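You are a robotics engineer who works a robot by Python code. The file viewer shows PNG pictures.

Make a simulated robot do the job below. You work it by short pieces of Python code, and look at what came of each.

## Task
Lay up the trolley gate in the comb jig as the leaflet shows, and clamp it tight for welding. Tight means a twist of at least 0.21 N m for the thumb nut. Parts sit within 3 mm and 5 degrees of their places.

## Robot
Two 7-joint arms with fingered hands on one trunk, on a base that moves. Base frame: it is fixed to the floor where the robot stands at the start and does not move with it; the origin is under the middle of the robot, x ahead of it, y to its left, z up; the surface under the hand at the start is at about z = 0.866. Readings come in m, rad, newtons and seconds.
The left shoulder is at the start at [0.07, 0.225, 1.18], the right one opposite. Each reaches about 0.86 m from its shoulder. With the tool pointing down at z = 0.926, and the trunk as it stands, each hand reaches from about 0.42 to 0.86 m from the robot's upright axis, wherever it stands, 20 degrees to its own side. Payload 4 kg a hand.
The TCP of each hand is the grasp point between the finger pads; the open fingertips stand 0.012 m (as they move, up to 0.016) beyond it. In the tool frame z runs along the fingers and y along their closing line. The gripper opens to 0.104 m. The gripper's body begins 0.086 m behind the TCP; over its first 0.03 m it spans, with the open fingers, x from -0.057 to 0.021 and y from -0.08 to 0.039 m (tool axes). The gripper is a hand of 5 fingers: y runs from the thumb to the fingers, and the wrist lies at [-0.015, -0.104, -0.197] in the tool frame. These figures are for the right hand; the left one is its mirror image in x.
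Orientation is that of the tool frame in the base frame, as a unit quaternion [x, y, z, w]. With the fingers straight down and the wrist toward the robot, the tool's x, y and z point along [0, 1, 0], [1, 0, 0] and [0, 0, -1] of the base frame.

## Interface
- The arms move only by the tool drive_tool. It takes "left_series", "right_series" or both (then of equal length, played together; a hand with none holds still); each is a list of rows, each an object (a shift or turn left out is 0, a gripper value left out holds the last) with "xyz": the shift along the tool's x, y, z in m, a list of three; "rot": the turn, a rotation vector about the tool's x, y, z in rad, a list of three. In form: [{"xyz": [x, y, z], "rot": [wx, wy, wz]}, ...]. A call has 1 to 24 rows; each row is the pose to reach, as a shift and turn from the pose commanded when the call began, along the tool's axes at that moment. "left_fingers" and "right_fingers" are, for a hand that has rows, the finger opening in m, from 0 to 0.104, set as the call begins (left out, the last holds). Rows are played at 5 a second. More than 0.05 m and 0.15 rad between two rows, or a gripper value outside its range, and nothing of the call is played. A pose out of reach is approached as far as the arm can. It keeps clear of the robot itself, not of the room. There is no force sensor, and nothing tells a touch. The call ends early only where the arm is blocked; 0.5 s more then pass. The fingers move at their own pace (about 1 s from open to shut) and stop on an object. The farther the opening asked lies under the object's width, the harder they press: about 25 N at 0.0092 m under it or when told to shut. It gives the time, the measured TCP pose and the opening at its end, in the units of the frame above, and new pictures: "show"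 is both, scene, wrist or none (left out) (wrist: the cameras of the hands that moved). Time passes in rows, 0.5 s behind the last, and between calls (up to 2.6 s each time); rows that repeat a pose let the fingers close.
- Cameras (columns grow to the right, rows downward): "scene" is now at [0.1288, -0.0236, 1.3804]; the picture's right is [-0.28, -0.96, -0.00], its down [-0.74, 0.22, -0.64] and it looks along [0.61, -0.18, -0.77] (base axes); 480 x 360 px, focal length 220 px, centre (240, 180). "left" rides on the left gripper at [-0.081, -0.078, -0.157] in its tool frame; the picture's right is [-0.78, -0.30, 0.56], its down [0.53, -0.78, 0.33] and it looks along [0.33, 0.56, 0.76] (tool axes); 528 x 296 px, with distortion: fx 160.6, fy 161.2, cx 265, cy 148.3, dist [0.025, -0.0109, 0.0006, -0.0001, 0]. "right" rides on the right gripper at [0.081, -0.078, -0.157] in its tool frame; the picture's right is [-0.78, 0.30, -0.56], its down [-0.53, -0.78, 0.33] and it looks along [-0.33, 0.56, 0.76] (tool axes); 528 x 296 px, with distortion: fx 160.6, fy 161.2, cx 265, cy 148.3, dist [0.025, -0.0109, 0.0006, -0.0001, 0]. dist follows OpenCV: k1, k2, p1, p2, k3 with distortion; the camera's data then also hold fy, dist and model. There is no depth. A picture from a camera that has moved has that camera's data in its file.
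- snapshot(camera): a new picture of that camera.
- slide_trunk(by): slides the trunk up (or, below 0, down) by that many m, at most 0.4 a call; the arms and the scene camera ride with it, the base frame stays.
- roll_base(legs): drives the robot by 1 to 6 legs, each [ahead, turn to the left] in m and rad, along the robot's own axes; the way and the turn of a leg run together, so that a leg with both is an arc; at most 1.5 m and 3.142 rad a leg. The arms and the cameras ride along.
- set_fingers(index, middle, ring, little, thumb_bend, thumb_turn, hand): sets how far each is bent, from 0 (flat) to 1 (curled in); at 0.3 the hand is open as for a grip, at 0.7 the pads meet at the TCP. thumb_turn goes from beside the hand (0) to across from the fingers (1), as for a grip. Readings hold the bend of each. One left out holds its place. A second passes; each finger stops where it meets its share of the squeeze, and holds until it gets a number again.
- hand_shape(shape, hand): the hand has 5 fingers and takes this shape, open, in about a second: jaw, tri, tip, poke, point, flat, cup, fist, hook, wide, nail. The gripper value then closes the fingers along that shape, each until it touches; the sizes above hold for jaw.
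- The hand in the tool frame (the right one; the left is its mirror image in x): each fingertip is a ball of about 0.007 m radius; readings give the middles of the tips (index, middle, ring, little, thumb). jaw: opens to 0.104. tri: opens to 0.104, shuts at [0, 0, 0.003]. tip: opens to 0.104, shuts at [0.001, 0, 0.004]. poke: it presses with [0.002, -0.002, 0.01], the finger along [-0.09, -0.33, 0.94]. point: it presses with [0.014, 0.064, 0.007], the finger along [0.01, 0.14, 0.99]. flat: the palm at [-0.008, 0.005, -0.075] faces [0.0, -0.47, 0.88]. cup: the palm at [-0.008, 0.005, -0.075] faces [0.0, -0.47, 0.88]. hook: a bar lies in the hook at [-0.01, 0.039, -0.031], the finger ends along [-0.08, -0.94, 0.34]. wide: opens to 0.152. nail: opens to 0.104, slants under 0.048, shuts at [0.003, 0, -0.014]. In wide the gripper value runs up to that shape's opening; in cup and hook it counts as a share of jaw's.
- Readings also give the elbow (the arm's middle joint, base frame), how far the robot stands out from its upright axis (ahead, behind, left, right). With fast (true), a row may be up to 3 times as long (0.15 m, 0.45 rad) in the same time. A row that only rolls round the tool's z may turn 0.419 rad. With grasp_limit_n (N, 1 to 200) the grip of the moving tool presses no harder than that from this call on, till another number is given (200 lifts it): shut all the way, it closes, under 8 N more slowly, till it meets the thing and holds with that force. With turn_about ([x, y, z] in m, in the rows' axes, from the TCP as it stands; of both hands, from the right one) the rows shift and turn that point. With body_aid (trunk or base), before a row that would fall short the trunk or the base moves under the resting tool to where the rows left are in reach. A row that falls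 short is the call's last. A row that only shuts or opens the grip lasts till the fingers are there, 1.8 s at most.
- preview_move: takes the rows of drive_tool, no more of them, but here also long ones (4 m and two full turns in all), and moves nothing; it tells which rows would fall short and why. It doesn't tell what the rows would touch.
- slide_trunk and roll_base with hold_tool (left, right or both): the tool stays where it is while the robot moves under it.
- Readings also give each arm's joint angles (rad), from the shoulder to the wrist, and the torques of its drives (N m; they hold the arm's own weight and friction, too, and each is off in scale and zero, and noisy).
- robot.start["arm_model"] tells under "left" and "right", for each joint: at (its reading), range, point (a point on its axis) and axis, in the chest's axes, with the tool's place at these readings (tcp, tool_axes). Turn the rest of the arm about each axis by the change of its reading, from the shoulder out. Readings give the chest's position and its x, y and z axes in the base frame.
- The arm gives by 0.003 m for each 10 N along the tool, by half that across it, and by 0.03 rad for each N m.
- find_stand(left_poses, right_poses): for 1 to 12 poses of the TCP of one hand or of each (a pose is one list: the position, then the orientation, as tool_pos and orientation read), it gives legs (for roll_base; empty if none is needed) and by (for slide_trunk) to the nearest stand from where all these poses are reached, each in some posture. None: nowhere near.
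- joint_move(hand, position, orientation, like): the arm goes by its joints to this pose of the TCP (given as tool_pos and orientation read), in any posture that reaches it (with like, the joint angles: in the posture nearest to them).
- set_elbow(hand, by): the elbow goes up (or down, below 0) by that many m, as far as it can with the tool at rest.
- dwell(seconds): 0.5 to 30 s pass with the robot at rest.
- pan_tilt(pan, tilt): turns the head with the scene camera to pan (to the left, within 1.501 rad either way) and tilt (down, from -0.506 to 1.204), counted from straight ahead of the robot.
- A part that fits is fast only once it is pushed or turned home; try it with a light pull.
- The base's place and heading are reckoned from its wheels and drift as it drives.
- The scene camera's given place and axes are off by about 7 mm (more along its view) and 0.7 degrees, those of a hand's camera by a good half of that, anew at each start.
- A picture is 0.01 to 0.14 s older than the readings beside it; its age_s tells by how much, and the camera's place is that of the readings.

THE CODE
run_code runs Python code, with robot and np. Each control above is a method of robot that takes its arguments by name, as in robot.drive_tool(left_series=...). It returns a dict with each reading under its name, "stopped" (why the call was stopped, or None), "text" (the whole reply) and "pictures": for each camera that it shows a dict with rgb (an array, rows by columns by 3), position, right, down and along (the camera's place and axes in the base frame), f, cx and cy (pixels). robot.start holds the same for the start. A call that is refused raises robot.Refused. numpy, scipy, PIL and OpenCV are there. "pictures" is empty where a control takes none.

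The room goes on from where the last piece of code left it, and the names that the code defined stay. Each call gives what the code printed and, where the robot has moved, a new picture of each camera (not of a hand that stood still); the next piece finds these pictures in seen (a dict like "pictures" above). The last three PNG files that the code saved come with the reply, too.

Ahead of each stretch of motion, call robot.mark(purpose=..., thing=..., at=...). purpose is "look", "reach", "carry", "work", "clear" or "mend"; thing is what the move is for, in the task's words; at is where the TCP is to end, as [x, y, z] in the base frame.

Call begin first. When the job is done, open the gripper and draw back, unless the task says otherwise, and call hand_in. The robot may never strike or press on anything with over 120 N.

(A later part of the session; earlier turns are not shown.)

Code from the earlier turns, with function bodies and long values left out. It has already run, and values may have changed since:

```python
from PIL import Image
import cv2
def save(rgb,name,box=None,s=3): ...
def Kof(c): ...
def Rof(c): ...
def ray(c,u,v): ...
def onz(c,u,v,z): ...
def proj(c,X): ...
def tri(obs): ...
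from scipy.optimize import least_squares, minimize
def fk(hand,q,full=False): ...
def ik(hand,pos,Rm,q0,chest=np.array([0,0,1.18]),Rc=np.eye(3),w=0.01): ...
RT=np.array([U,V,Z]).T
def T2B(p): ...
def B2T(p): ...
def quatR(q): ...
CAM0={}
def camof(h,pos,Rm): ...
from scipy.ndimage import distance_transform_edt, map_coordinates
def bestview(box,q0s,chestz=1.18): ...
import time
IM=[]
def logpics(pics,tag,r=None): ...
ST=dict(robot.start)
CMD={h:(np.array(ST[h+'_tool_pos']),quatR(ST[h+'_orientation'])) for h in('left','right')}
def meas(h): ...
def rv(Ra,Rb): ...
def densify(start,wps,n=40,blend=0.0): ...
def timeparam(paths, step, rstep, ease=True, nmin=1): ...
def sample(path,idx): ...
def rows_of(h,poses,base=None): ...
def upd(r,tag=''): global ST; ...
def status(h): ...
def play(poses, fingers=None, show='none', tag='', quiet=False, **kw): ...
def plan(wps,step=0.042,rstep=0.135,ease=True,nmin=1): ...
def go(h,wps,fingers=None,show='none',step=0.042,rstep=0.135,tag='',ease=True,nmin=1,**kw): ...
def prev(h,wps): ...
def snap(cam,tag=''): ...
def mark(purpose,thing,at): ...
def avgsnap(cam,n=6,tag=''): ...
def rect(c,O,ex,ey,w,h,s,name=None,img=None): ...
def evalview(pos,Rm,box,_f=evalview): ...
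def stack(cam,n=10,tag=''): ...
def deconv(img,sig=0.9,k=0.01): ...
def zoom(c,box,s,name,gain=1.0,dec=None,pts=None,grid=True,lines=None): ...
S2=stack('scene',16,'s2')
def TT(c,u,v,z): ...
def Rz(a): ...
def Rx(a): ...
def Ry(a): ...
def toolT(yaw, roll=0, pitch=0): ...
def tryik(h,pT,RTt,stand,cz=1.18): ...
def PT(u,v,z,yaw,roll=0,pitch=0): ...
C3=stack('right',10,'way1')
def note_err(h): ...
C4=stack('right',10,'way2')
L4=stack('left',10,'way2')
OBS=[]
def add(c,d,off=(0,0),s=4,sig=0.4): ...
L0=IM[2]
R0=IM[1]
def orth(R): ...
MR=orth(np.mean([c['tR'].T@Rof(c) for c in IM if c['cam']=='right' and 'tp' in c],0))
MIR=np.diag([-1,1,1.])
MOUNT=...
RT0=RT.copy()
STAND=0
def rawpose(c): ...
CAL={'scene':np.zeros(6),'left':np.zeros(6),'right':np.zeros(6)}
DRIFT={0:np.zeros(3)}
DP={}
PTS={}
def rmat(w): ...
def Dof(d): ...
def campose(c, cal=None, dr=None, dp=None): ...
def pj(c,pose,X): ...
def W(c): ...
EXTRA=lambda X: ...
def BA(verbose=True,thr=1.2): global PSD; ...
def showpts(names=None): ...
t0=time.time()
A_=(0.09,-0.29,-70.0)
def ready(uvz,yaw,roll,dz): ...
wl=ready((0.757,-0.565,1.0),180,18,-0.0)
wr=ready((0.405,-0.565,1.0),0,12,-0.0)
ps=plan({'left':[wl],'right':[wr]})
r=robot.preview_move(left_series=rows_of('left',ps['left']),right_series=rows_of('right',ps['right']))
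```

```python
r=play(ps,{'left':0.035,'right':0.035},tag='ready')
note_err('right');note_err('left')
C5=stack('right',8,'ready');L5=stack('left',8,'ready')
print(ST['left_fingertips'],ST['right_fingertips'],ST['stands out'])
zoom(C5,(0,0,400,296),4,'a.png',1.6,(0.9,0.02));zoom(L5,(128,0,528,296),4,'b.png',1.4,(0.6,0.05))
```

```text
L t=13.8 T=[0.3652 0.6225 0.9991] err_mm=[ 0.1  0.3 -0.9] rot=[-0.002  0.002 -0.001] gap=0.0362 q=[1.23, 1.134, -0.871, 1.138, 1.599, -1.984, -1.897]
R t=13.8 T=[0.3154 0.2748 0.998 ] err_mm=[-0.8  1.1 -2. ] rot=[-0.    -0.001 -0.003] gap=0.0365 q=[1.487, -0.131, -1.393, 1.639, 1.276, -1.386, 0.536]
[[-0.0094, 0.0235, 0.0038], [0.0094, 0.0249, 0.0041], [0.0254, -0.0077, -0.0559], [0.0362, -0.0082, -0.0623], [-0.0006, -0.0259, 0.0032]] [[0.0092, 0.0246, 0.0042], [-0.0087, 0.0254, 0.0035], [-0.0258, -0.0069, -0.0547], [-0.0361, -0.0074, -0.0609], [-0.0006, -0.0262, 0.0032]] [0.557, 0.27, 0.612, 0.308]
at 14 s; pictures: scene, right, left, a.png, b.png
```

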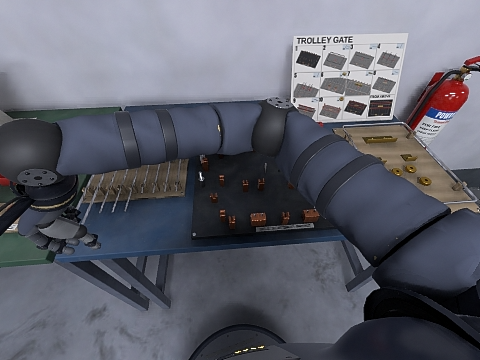

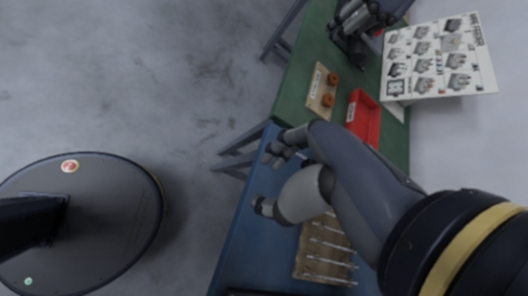

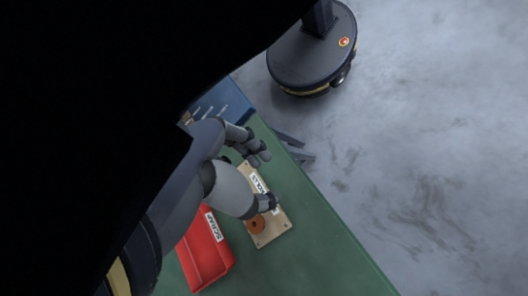

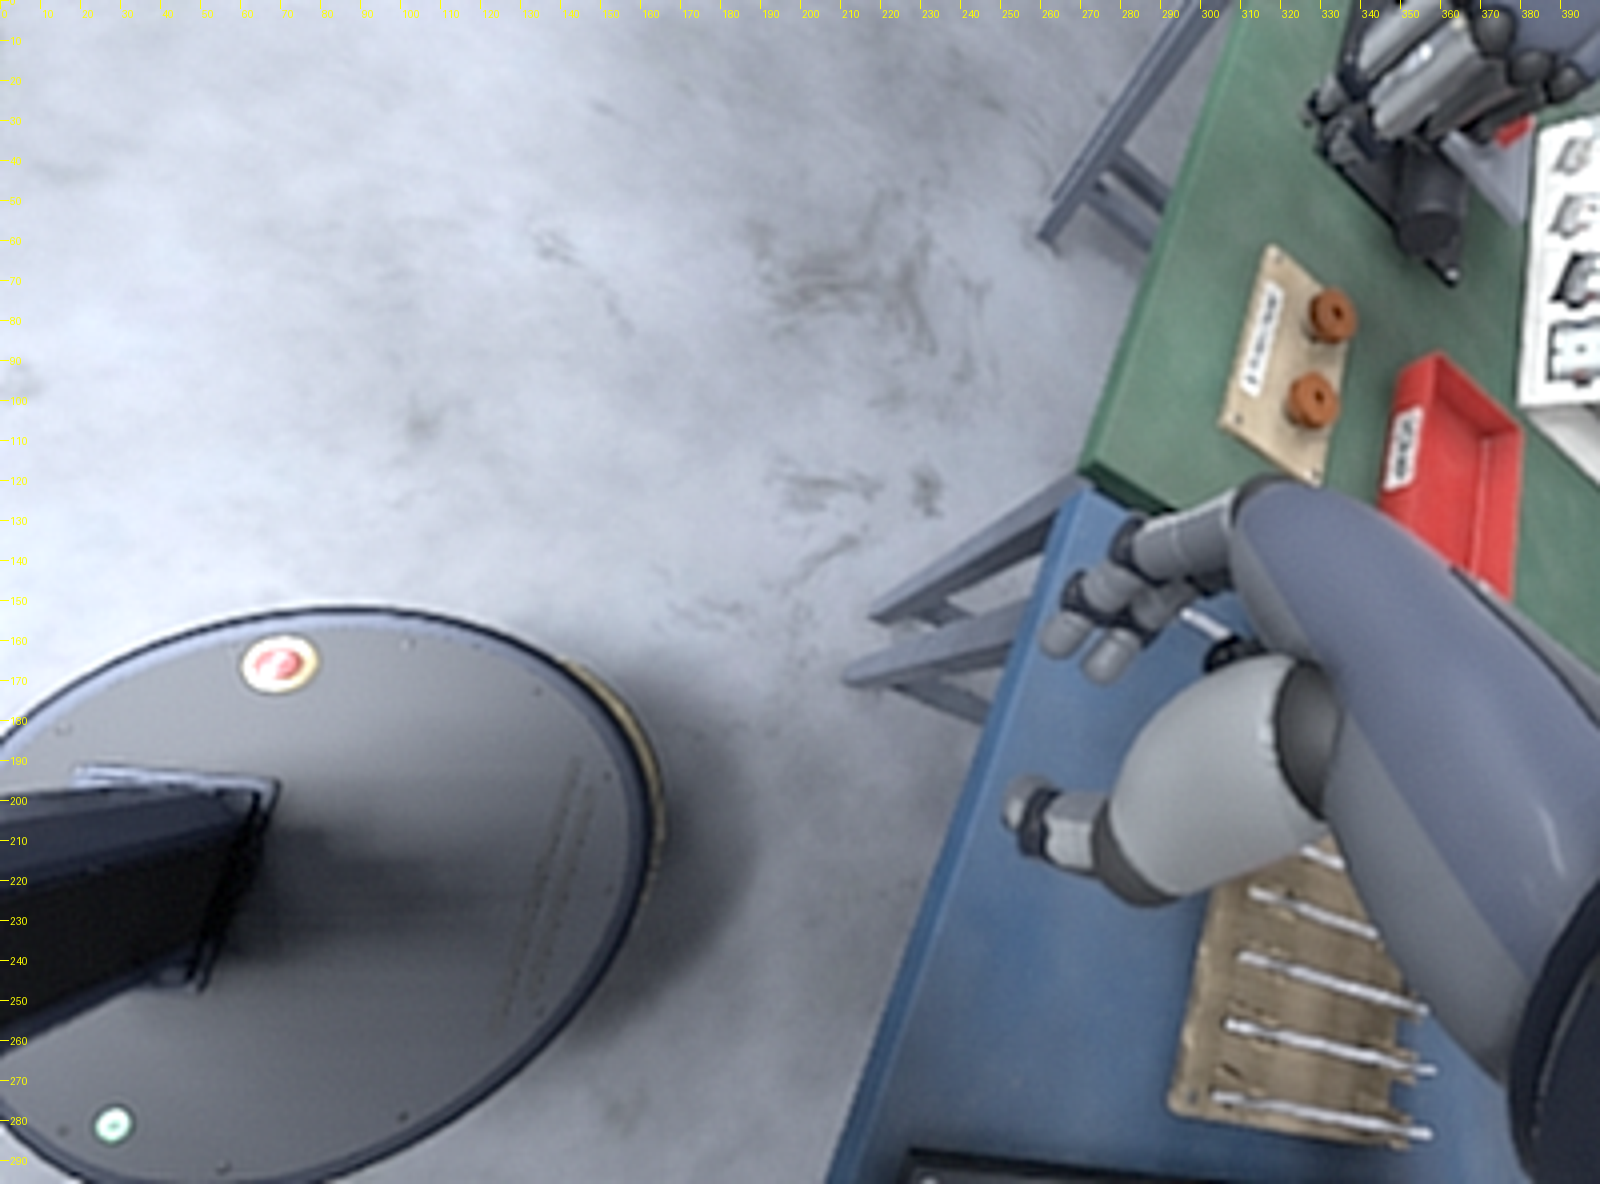

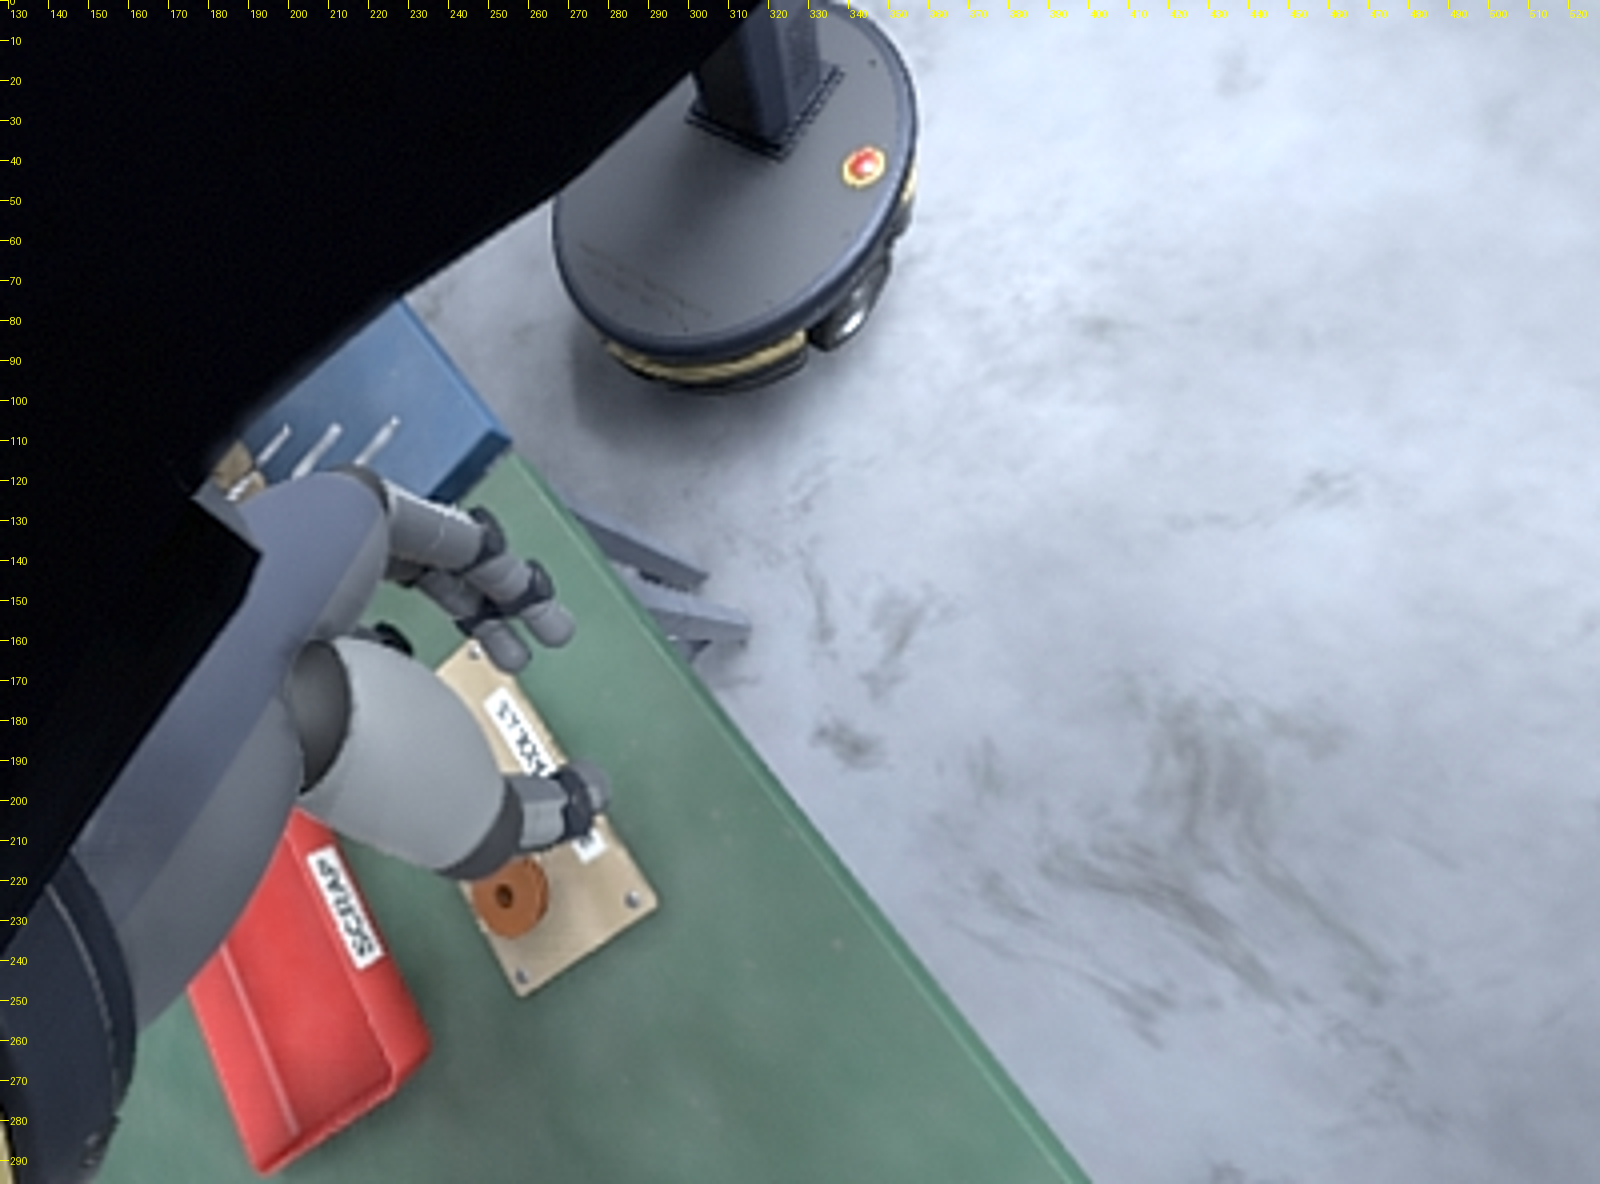

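```python
def logpics(pics,tag,r=None):
    for k,c in pics.items():
        c=dict(c);c['cam']=k;c['tag']=tag;c['id']=len(IM);c['stand']=STAND
        if r is not None and k!='scene' and k+'_tool_pos' in r:
            c['tp']=np.array(r[k+'_tool_pos']);c['tR']=quatR(r[k+'_orientation']);c['tips']=np.array(r[k+'_fingertips'])
        IM.append(c)
    return [c['id'] for c in IM[len(IM)-len(pics):]] if pics else []
def basepose():
    x,y,a=ST['robot x, y, heading'];return rmat([0,0,a]),np.array([x,y,0])
def roll(legs,**kw):
    global STAND
    R0_,t0_=basepose()
    r=robot.roll_base(legs=legs,**kw)
    DRIFT[STAND+1]=DRIFT[STAND].copy();STAND+=1
    ids=upd(r,'roll');R1,t1=basepose()
    for h in CMD:
        p,R=CMD[h];CMD[h]=(R1@R0_.T@(p-t0_)+t1,R1@R0_.T@R)
    print(r['stopped'],ST['robot x, y, heading'],B2T(t1),np.degrees(ST['robot x, y, heading'][2])+12,ST['chest position'],ids)
    for h in CMD: status(h)
    return r
mark('reach','frame',T2B([0.405,-0.565,1.0]))
r=roll([[0,float(np.radians(-84.5))]])
```

```text
None [0.0025, 0.0036, -1.514] [0.0017 0.004  0.    ] -74.74581018280664 [0.0002, -0.0014, 1.1771] [14]
L t=17.8 T=[ 0.6418 -0.3304  1.    ] err_mm=[-0.3 -6.   0. ] rot=[0.006 0.002 0.001] gap=0.0362 q=[1.23, 1.133, -0.871, 1.138, 1.595, -1.984, -1.894]
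R t=17.8 T=[ 0.2918 -0.3012  0.9976] err_mm=[ 0.5 -6.3 -2.4] rot=[ 0.     0.003 -0.002] gap=0.0365 q=[1.485, -0.131, -1.393, 1.637, 1.276, -1.388, 0.534]
at 18 s; pictures: scene, right, left
```

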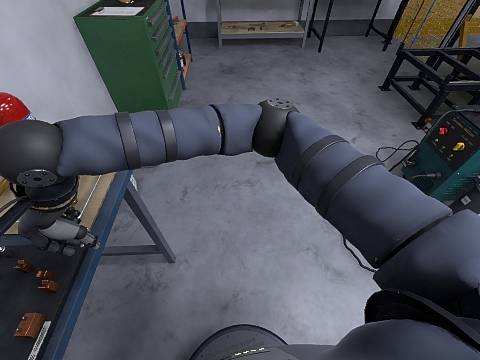

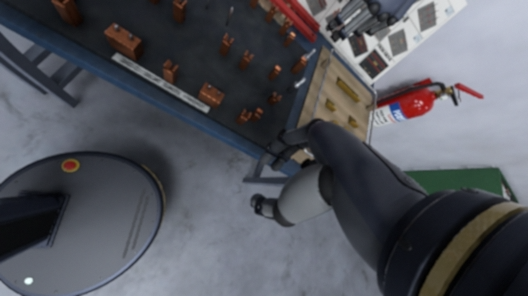

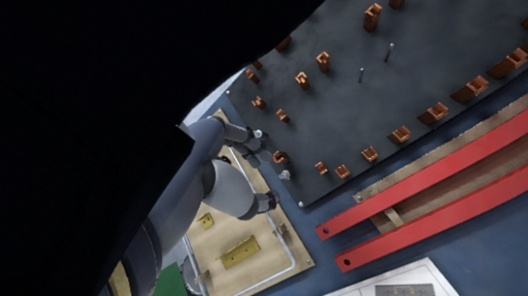

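```python
def basepose():
    ax=np.array(ST['chest axes']);a=np.arctan2(ax[0][1]-ax[1][0],ax[0][0]+ax[1][1]);cp=ST['chest position']
    return rmat([0,0,a]),np.array([cp[0],cp[1],0])
def toolest(c):
    p,R=c['raw'] if 'raw' in c else rawpose(c);m,Rm=MOUNT[c['cam']];Rt=R@Rm.T;return p-Rt@m,Rt
# put the tracked aim back on the readings
for h in CMD: CMD[h]=(CMD[h][0]+T2B([0,-0.0062,0]),CMD[h][1])
print(ST['chest axes'],basepose()[1])
r=roll([[0.30,float(np.radians(4.5))]])
LA=stack('left',8,'A');RA=stack('right',8,'A')
zoom(RA,(0,0,400,296),4,'a.png',1.6,(0.9,0.02));zoom(LA,(128,0,528,296),4,'b.png',1.4,(0.6,0.05))
```

```text
[[0.0559, -0.9984, -0.0004], [0.9984, 0.0559, 0.0001], [-0.0001, -0.0004, 1.0]] [ 0.0002 -0.0014  0.    ]
None [0.023, -0.2847, -1.44] [ 0.0841 -0.2697  0.    ] -70.50592249883854 [0.0262, -0.2813, 1.1777] [15]
L t=20.4 T=[ 0.748  -0.5526  0.9992] err_mm=[-0.2 -1.6 -0.8] rot=[0.005 0.003 0.004] gap=0.0362 q=[1.229, 1.133, -0.869, 1.138, 1.595, -1.984, -1.894]
R t=20.4 T=[ 0.3972 -0.5457  0.997 ] err_mm=[ 1.   1.6 -3. ] rot=[-0.002  0.003 -0.004] gap=0.0365 q=[1.485, -0.131, -1.393, 1.637, 1.278, -1.389, 0.534]
at 20 s; pictures: scene, right, left, a.png, b.png
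```

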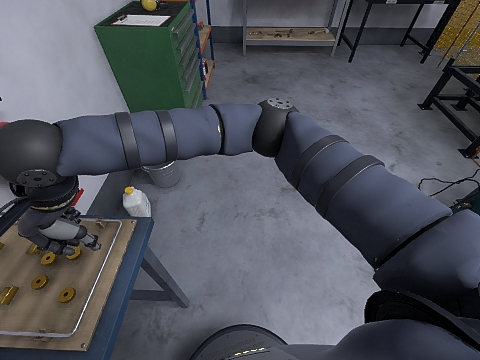

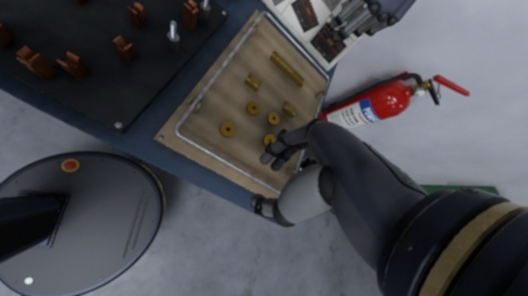

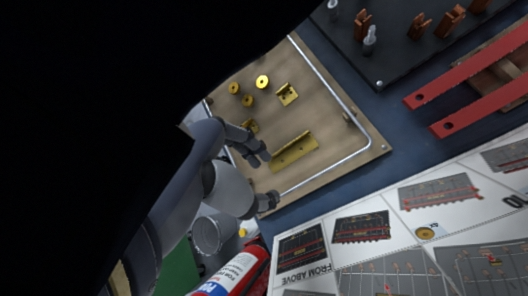

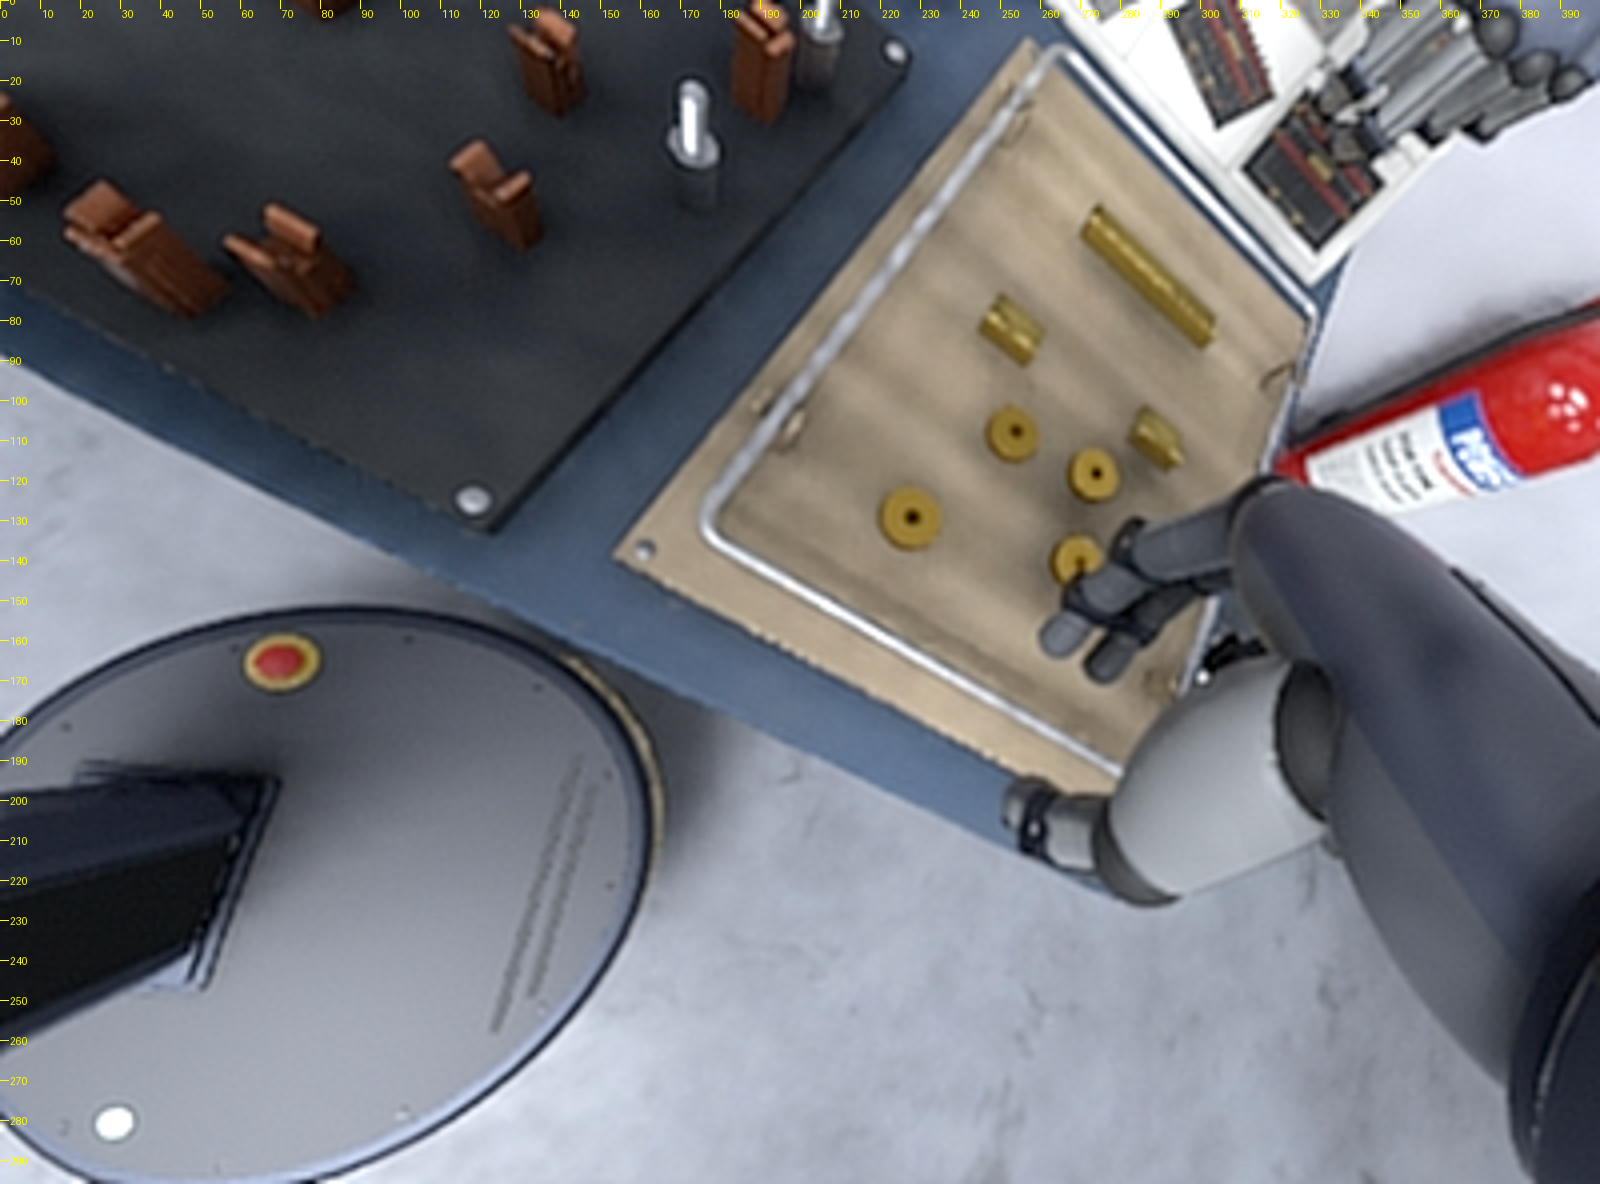

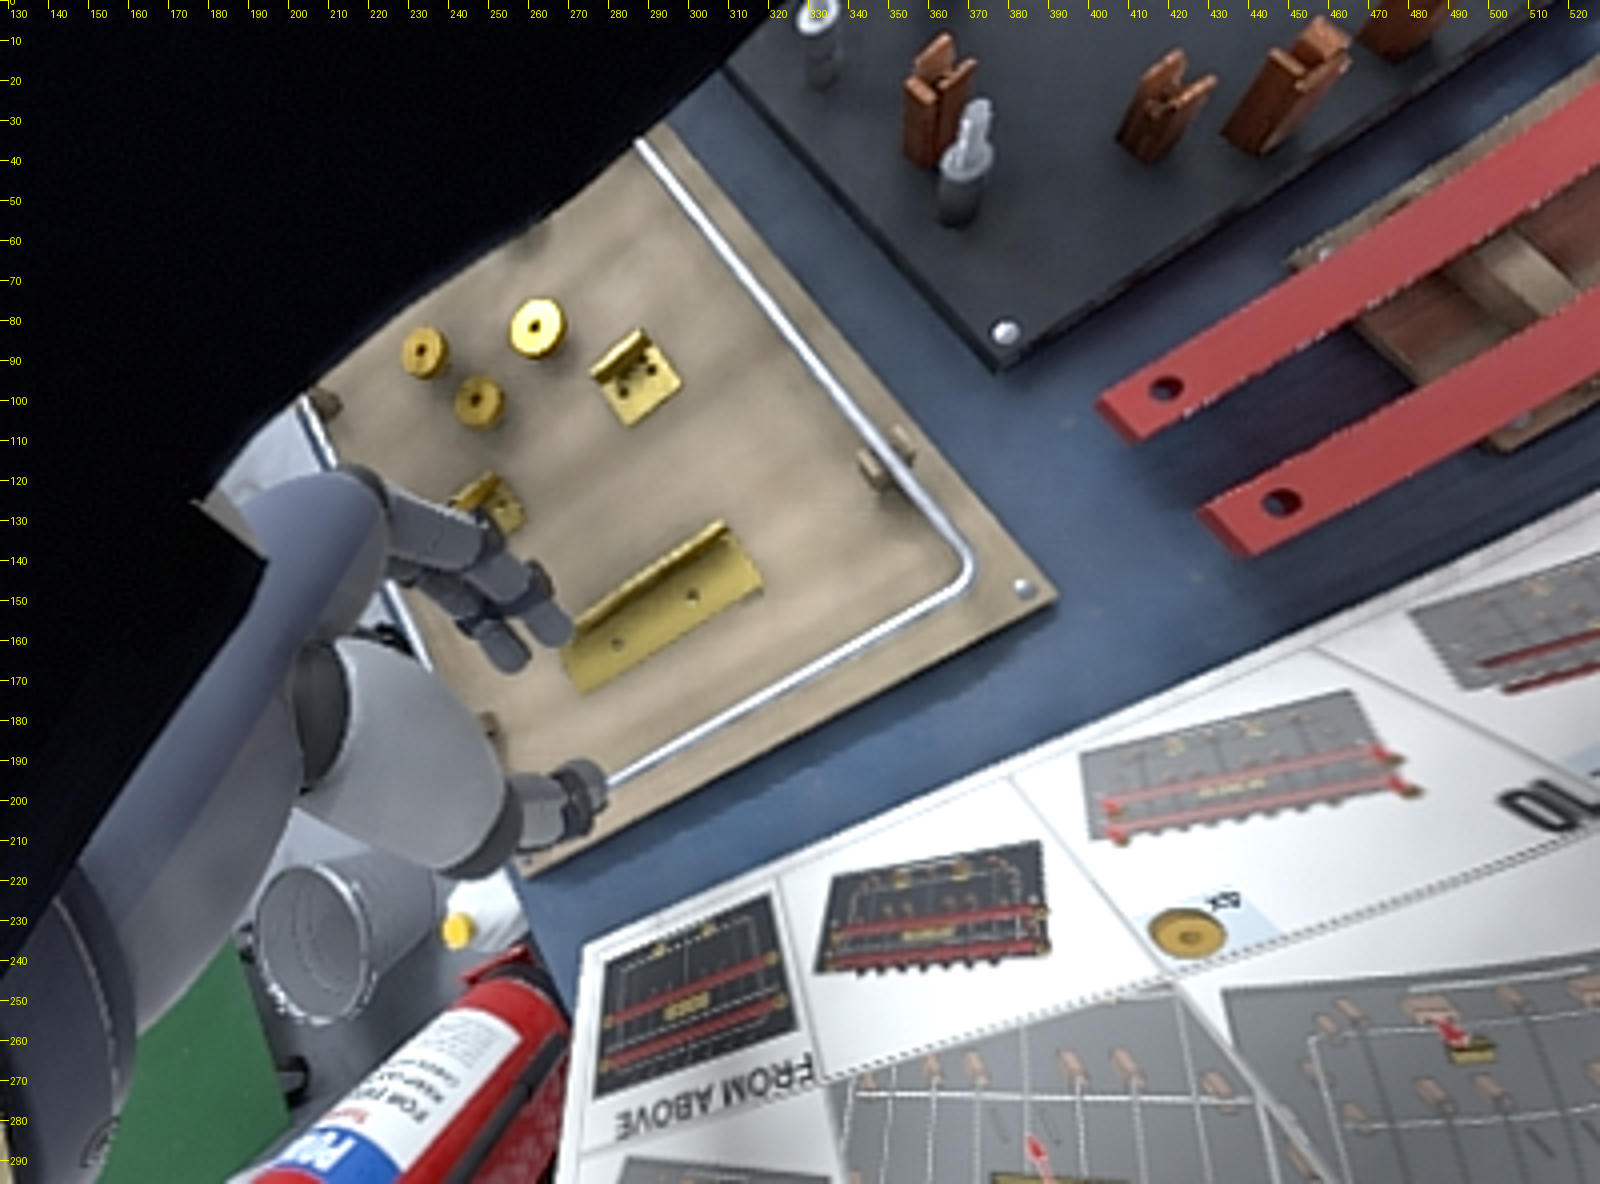

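```python
SA=IM[15]
add(RA,dict(sFR=(473,500),sBR=(896,52),stFR=(692,90,.7),trFL=(645,549),n1=(1016,431),n2=(1096,473),n4=(912,517)))
add(LA,dict(sBR=(1005,332),stBR=(979,108,.7),hAR=(1166,388),hBR=(1282,502),trBL=(1024,588),n1=(535,326),n2=(476,400),n3=(420,350),pl1=(692,595),pl2=(617,644),ta1=(651,370),ta2=(623,391),trBR=(528,862)),(128,0))
add(S2,dict(trFR=(1572,992),trBR=(808,162)),(320,110),10,0.5)
zoom(SA,(0,200,170,360),7,'b.png',1.3)
def WT(c): return W(c)
LOt=np.array([0.845,-0.25,0.85]);
BA()
o=rect(W(LA),np.array([0.84,-0.25,0.85])+0.09*np.array([0,-1,0]),np.array([0,-1.,0]),np.array([0.5,0,0.866]),0.35,0.17,5000,'a.png',img=deconv(LA['avg'],0.6,0.05)*1.3)
```

```text
scene [ 2.8  4.9 -4.5  9.5  0.4  7.6] sd [1.6 2.4 2.2 3.3 2.  2. ]
left [ 1.  -0.8 -2.4 -7.  -3.   0.8] sd [1.6 1.4 2.4 2.7 2.8 2. ]
right [-1.3 -1.2  2.8  0.6 -3.6 -4.9] sd [1.3 1.  2.5 2.1 2.4 1.9]
drift 1 [-0. -0. -0.]
drift 2 [ 1.4 -2.  -9.8]
1 right start rms 0.25 [ 0.3  0.2 -0.1  0.1 -0.4  0.2] []
2 left start rms 0.34 [ 0.1  0.2  0.2  0.2 -0.1  0.5] [('stFL', [-1.6, -0.2])]
8 scene s2 rms 0.2 [-0. -0. -0.  0. -0. -0.] []
9 right way1 rms 0.47 [-0.4 -0.1  0.1 -0.2  0.4  0. ] [('stBR', [0.1, -2.3])]
10 right way2 rms 0.33 [ 0.3  0.1 -0.1 -0.   0.  -0.3] []
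11 left way2 rms 0.44 [-0.2 -0.3  0.1 -0.3  0.2 -0.4] [('r7f', [-2.6, -0.3])]
16 left A rms 0.16 [ 0.2 -0.2 -0.2 -0.1 -0.2  0. ] []
17 right A rms 0.15 [-0.2  0.2  0.1  0.2  0.   0.1] []
at 20 s; pictures: b.png, a.png
```

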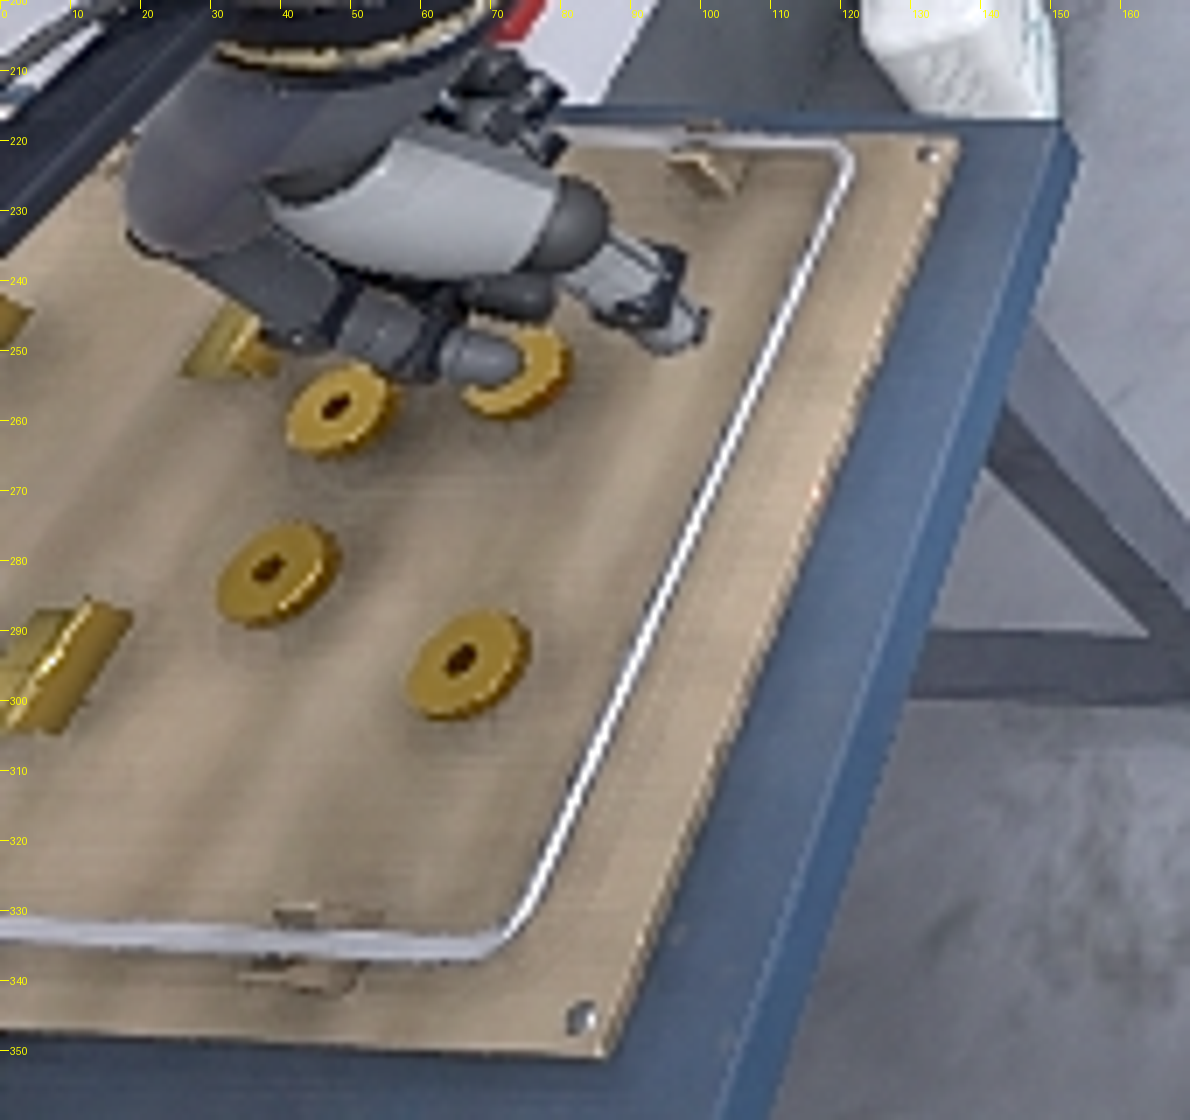

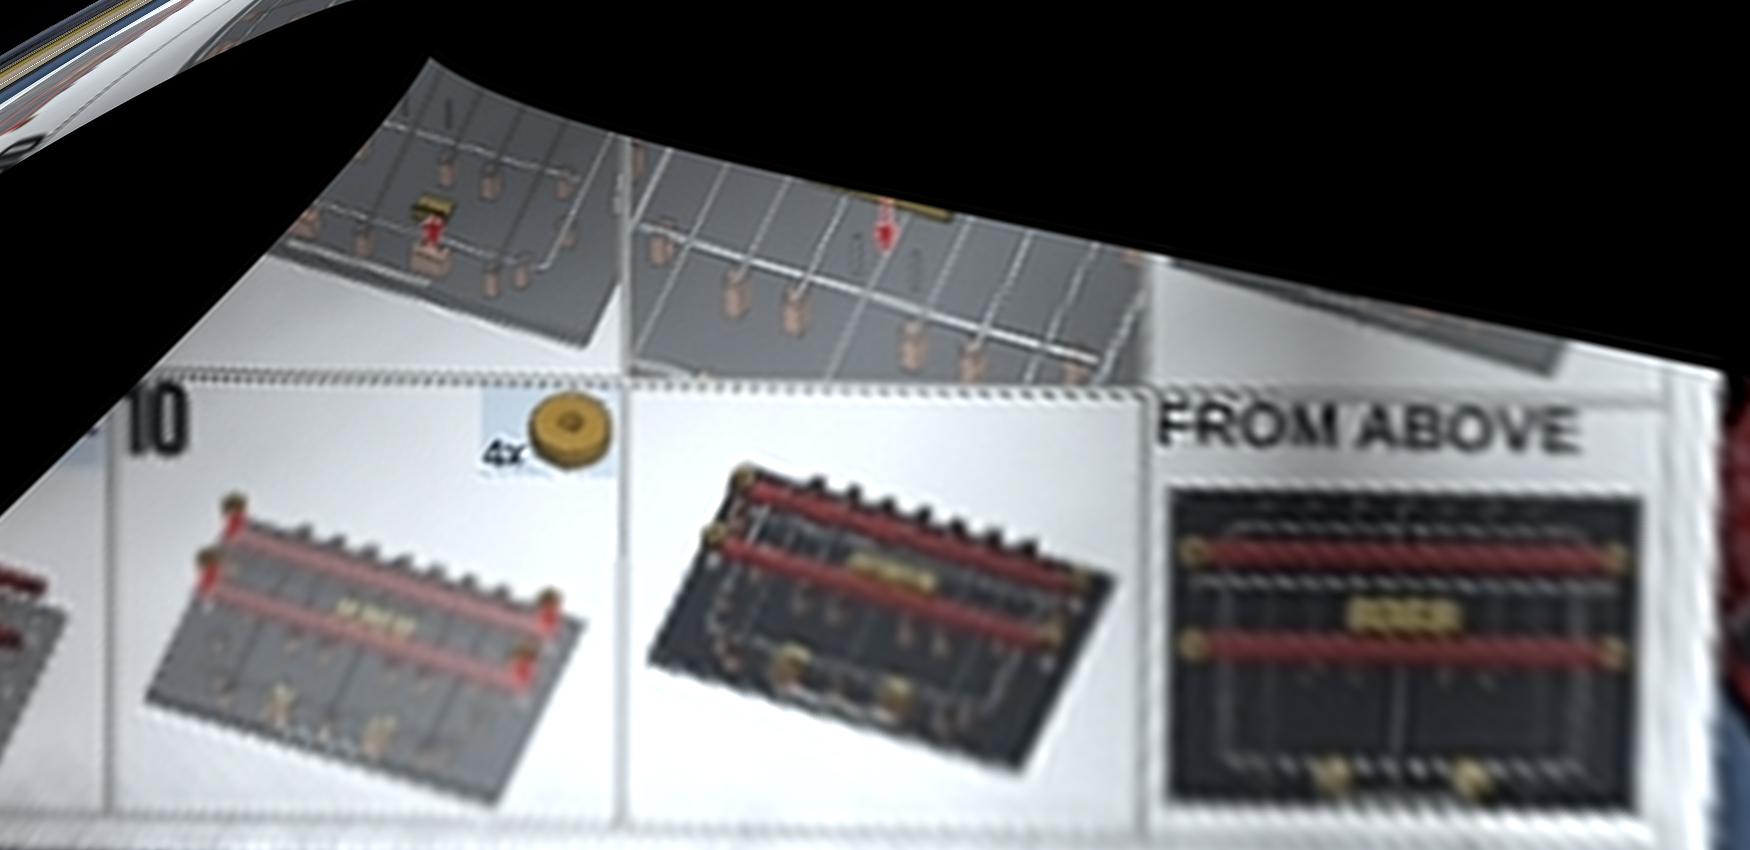

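```python
add(SA,dict(trFL=(581,1018),trFR=(928,154),n1=(268,569),n2=(336,406),n4=(461,659)),(0,200),7)
BA(False)
def img(c): return c.get('avg',c['rgb']).astype(np.float32)
def samp(im,uv):
    return np.stack([map_coordinates(im[...,k],[uv[...,1]-0.5,uv[...,0]-0.5],order=1,mode='nearest') for k in range(im.shape[2])],-1)
def ridge(c,X0,X1,n=14,hw=7,mode='blue',pose=None,seg=3,minc=12):
    pose=pose or campose(c);im=img(c);H,Wd=im.shape[:2];out=[]
    X0=np.array(X0,float);X1=np.array(X1,float)
    for s in np.linspace(0,1,n):
        X=X0+(X1-X0)*s
        if ((X-pose[0])@pose[1])[2]<0.03: continue
        a,b=pj(c,pose,np.array([X,X+(X1-X0)*0.01]));t=(b-a)/np.linalg.norm(b-a);nn=np.array([-t[1],t[0]])
        if not(4<a[0]<Wd-4 and 4<a[1]<H-4): continue
        k=np.arange(-hw,hw+.01,0.25)
        pr=samp(im,a+k[:,None,None]*nn+np.linspace(-seg,seg,7)[None,:,None]*t).mean(1)
        if mode=='blue': g=(pr[:,2]-pr[:,0])/(pr.sum(1)+30)*400
        elif mode=='bright': g=np.log(pr.sum(1)+20)*60
        elif mode=='dark': g=-np.log(pr.sum(1)+20)*60
        elif mode=='red': g=pr[:,0]-pr[:,2]
        g=g-np.interp(k,[k[2],k[-3]],[g[:5].mean(),g[-5:].mean()])
        j=np.argmax(g)
        if g[j]<minc: continue
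        l=j;r=j;th=g[j]*0.4
        while l>0 and g[l]>th: l-=1
        while r<len(k)-1 and g[r]>th: r+=1
        if l==0 or r==len(k)-1: continue
        kl=np.interp(th,[g[l],g[l+1]],[k[l],k[l+1]]);kr=np.interp(th,[g[r],g[r-1]],[k[r],k[r-1]])
        out.append((a+nn*(kl+kr)/2,kr-kl,s))
    return out
def linedist(c,pose,uv,X0,X1):
    # signed pixel distance of picture points from the 3D line
    x=cv2.undistortPoints(np.array(uv,float).reshape(-1,1,2),Kof(c),np.array(c.get('dist',np.zeros(5)),float)).reshape(-1,2)
    p,R=pose;n=R.T@np.cross(X0-p,X1-p);n=n/np.linalg.norm(n[:2])
    return (x@n[:2]+n[2])*c['f']
def framesides(x):
    cu,cv_,z,a,hl,hw=x[:6];R=Rz(a);c=np.array([cu,cv_,z])
    if len(x)>6: R=R@Rx(x[6])@Ry(x[7])
    m=0.025
    return [(c+R@[sx*hl,-hw+m,0],c+R@[sx*hl,hw-m,0]) for sx in(-1,1)]+[(c+R@[-hl+m,sy*hw,0],c+R@[hl-m,sy*hw,0]) for sy in(1,-1)]
def fitframe(x,views,mode='blue',hw=7,free=None,it=2):
    x=np.array(x,float);free=list(range(len(x))) if free is None else free
    for _ in range(it):
        D=[]
        for c,sides in views:
            for i in sides:
                pts=ridge(c,*framesides(x)[i],mode=mode,hw=hw if c['cam']!='scene' else 5)
                if len(pts)>2: D.append((c,campose(c),i,np.array([p[0] for p in pts]),np.median([p[1] for p in pts])))
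        def f(y):
            xx=x.copy();xx[free]=y;s=framesides(xx);return np.concatenate([linedist(c,po,uv,*s[i]) for c,po,i,uv,w in D])
        r=least_squares(f,x[free],loss='cauchy',f_scale=0.4,x_scale=np.array([.001,.001,.001,.2,.001,.001,.3,.3])[free]);x[free]=r.x
    s=framesides(x)
    for c,po,i,uv,w in D: print(c['id'],c['cam'],i,len(uv),'med',np.median(linedist(c,po,uv,*s[i])).round(2),'w',round(w,1))
    return x
FR=fitframe([0.585,-0.539,0.885,0,0.18,0.118],[(LA,[1,2]),(RA,[0,2]),(SA,[0,2]),(C3,[1,2]),(IM[3],[0,2]),(C4,[2])]);print(FR)
def over(c,segs):
    po=campose(c);return [pj(c,po,np.linspace(a,b,12)) for a,b in segs]
zoom(LA,(190,10,400,230),6,'a.png',1.2,lines=over(LA,framesides(FR)));zoom(RA,(150,0,340,220),6,'b.png',1.4,lines=over(RA,framesides(FR)))
```

```text
scene [ 2.4  5.6 -4.5 10.8  0.9  7.5] sd [1.5 2.2 2.2 2.9 1.8 1.3]
left [ 1.  -0.7 -2.6 -6.7 -3.3  0.9] sd [1.6 1.3 2.4 2.7 2.8 1.8]
right [-1.3 -1.3  2.5  0.7 -3.2 -5. ] sd [1.3 1.  2.4 2.  2.3 1.6]
drift 1 [ 0. -0.  0.]
drift 2 [ 1.1 -2.4 -9.1]
16 left 1 13 med -0.01 w 5.3
16 left 2 11 med -0.1 w 5.4
17 right 0 14 med 0.17 w 5.1
17 right 2 14 med 0.08 w 5.4
15 scene 0 14 med -0.16 w 3.8
15 scene 2 5 med -0.39 w 5.0
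9 right 1 9 med 3.89 w 2.9
9 right 2 10 med 0.01 w 5.3
3 scene 0 14 med -0.15 w 3.5
3 scene 2 14 med -0.04 w 3.5
10 right 2 6 med 0.56 w 5.1
[ 0.5901 -0.8015  0.8835 -0.2386  0.1797  0.372 ]
at 20 s; pictures: a.png, b.png
```

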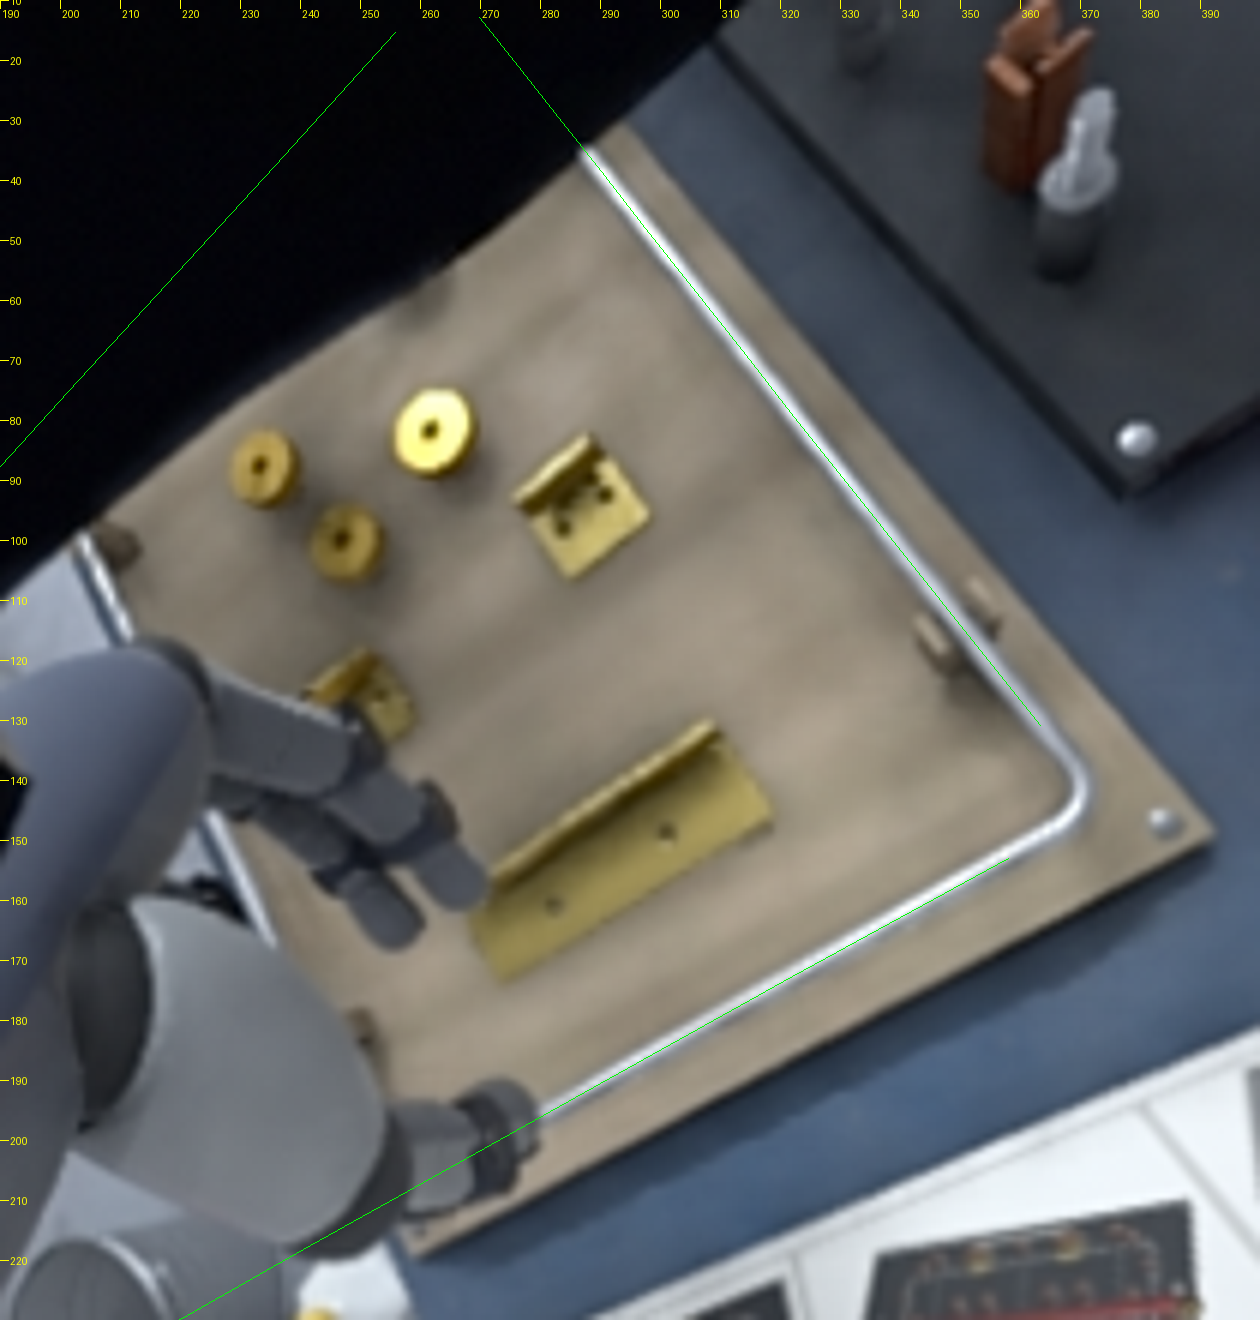

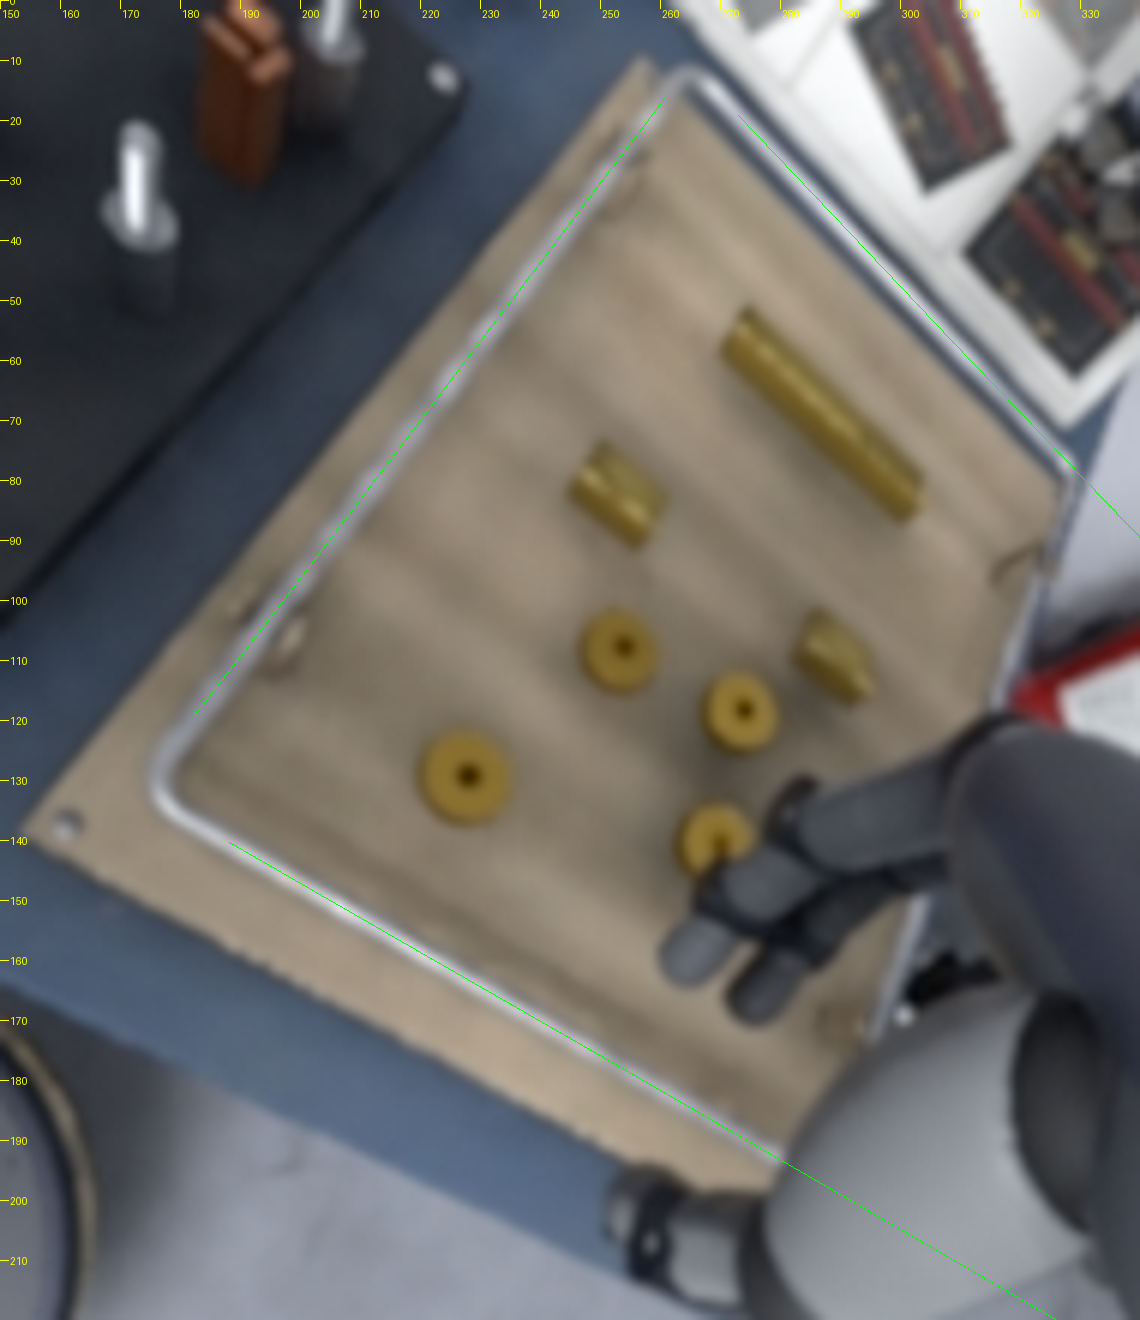

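```python
def toolcam(h,cal=None):
    m,Rm=MOUNT[h];k=(cal or CAL)[h];return m+Rm@k[:3],Rm@rmat(k[3:])
def circ(c,pose,X,r):
    d=X-pose[0];d/=np.linalg.norm(d);a=np.cross(d,[0,0.3,1]);a/=np.linalg.norm(a);b=np.cross(d,a)
    t=np.linspace(0,2*np.pi,25)[:,None];return pj(c,pose,X+r*(np.cos(t)*a+np.sin(t)*b))
ims=[]
for c,box in((RA,(240,140,300,225)),(LA,(230,135,290,220))):
    h=c['cam'];ims.append(zoom(c,box,12,None,1.8,(0.8,0.03) if h=='right' else None,lines=[circ(c,toolcam(h),c['tips'][i],0.007) for i in(0,1,4)]))
def hcat(ims,name):
    I=Image.new('RGB',(sum(i.width for i in ims),max(i.height for i in ims)));x=0
    for i in ims: I.paste(i,(x,0));x+=i.width
    I.save(name)
hcat(ims,'a.png')
for c,uvs in((SA,[(85,219.8),(110,221)]),(LA,[(205,102),(227,152)]),(RA,[(317,113),(298,163)])):
    print([onz(W(c),u,v,FR[2]) for u,v in uvs])
```

```text
[array([ 0.5081, -0.669 ,  0.8835]), array([ 0.4425, -0.6676,  0.8835])]
[array([ 0.4822, -0.6684,  0.8835]), array([ 0.6301, -0.6726,  0.8835])]
[array([ 0.6399, -0.6693,  0.8835]), array([ 0.4901, -0.6671,  0.8835])]
at 20 s; pictures: a.png
```

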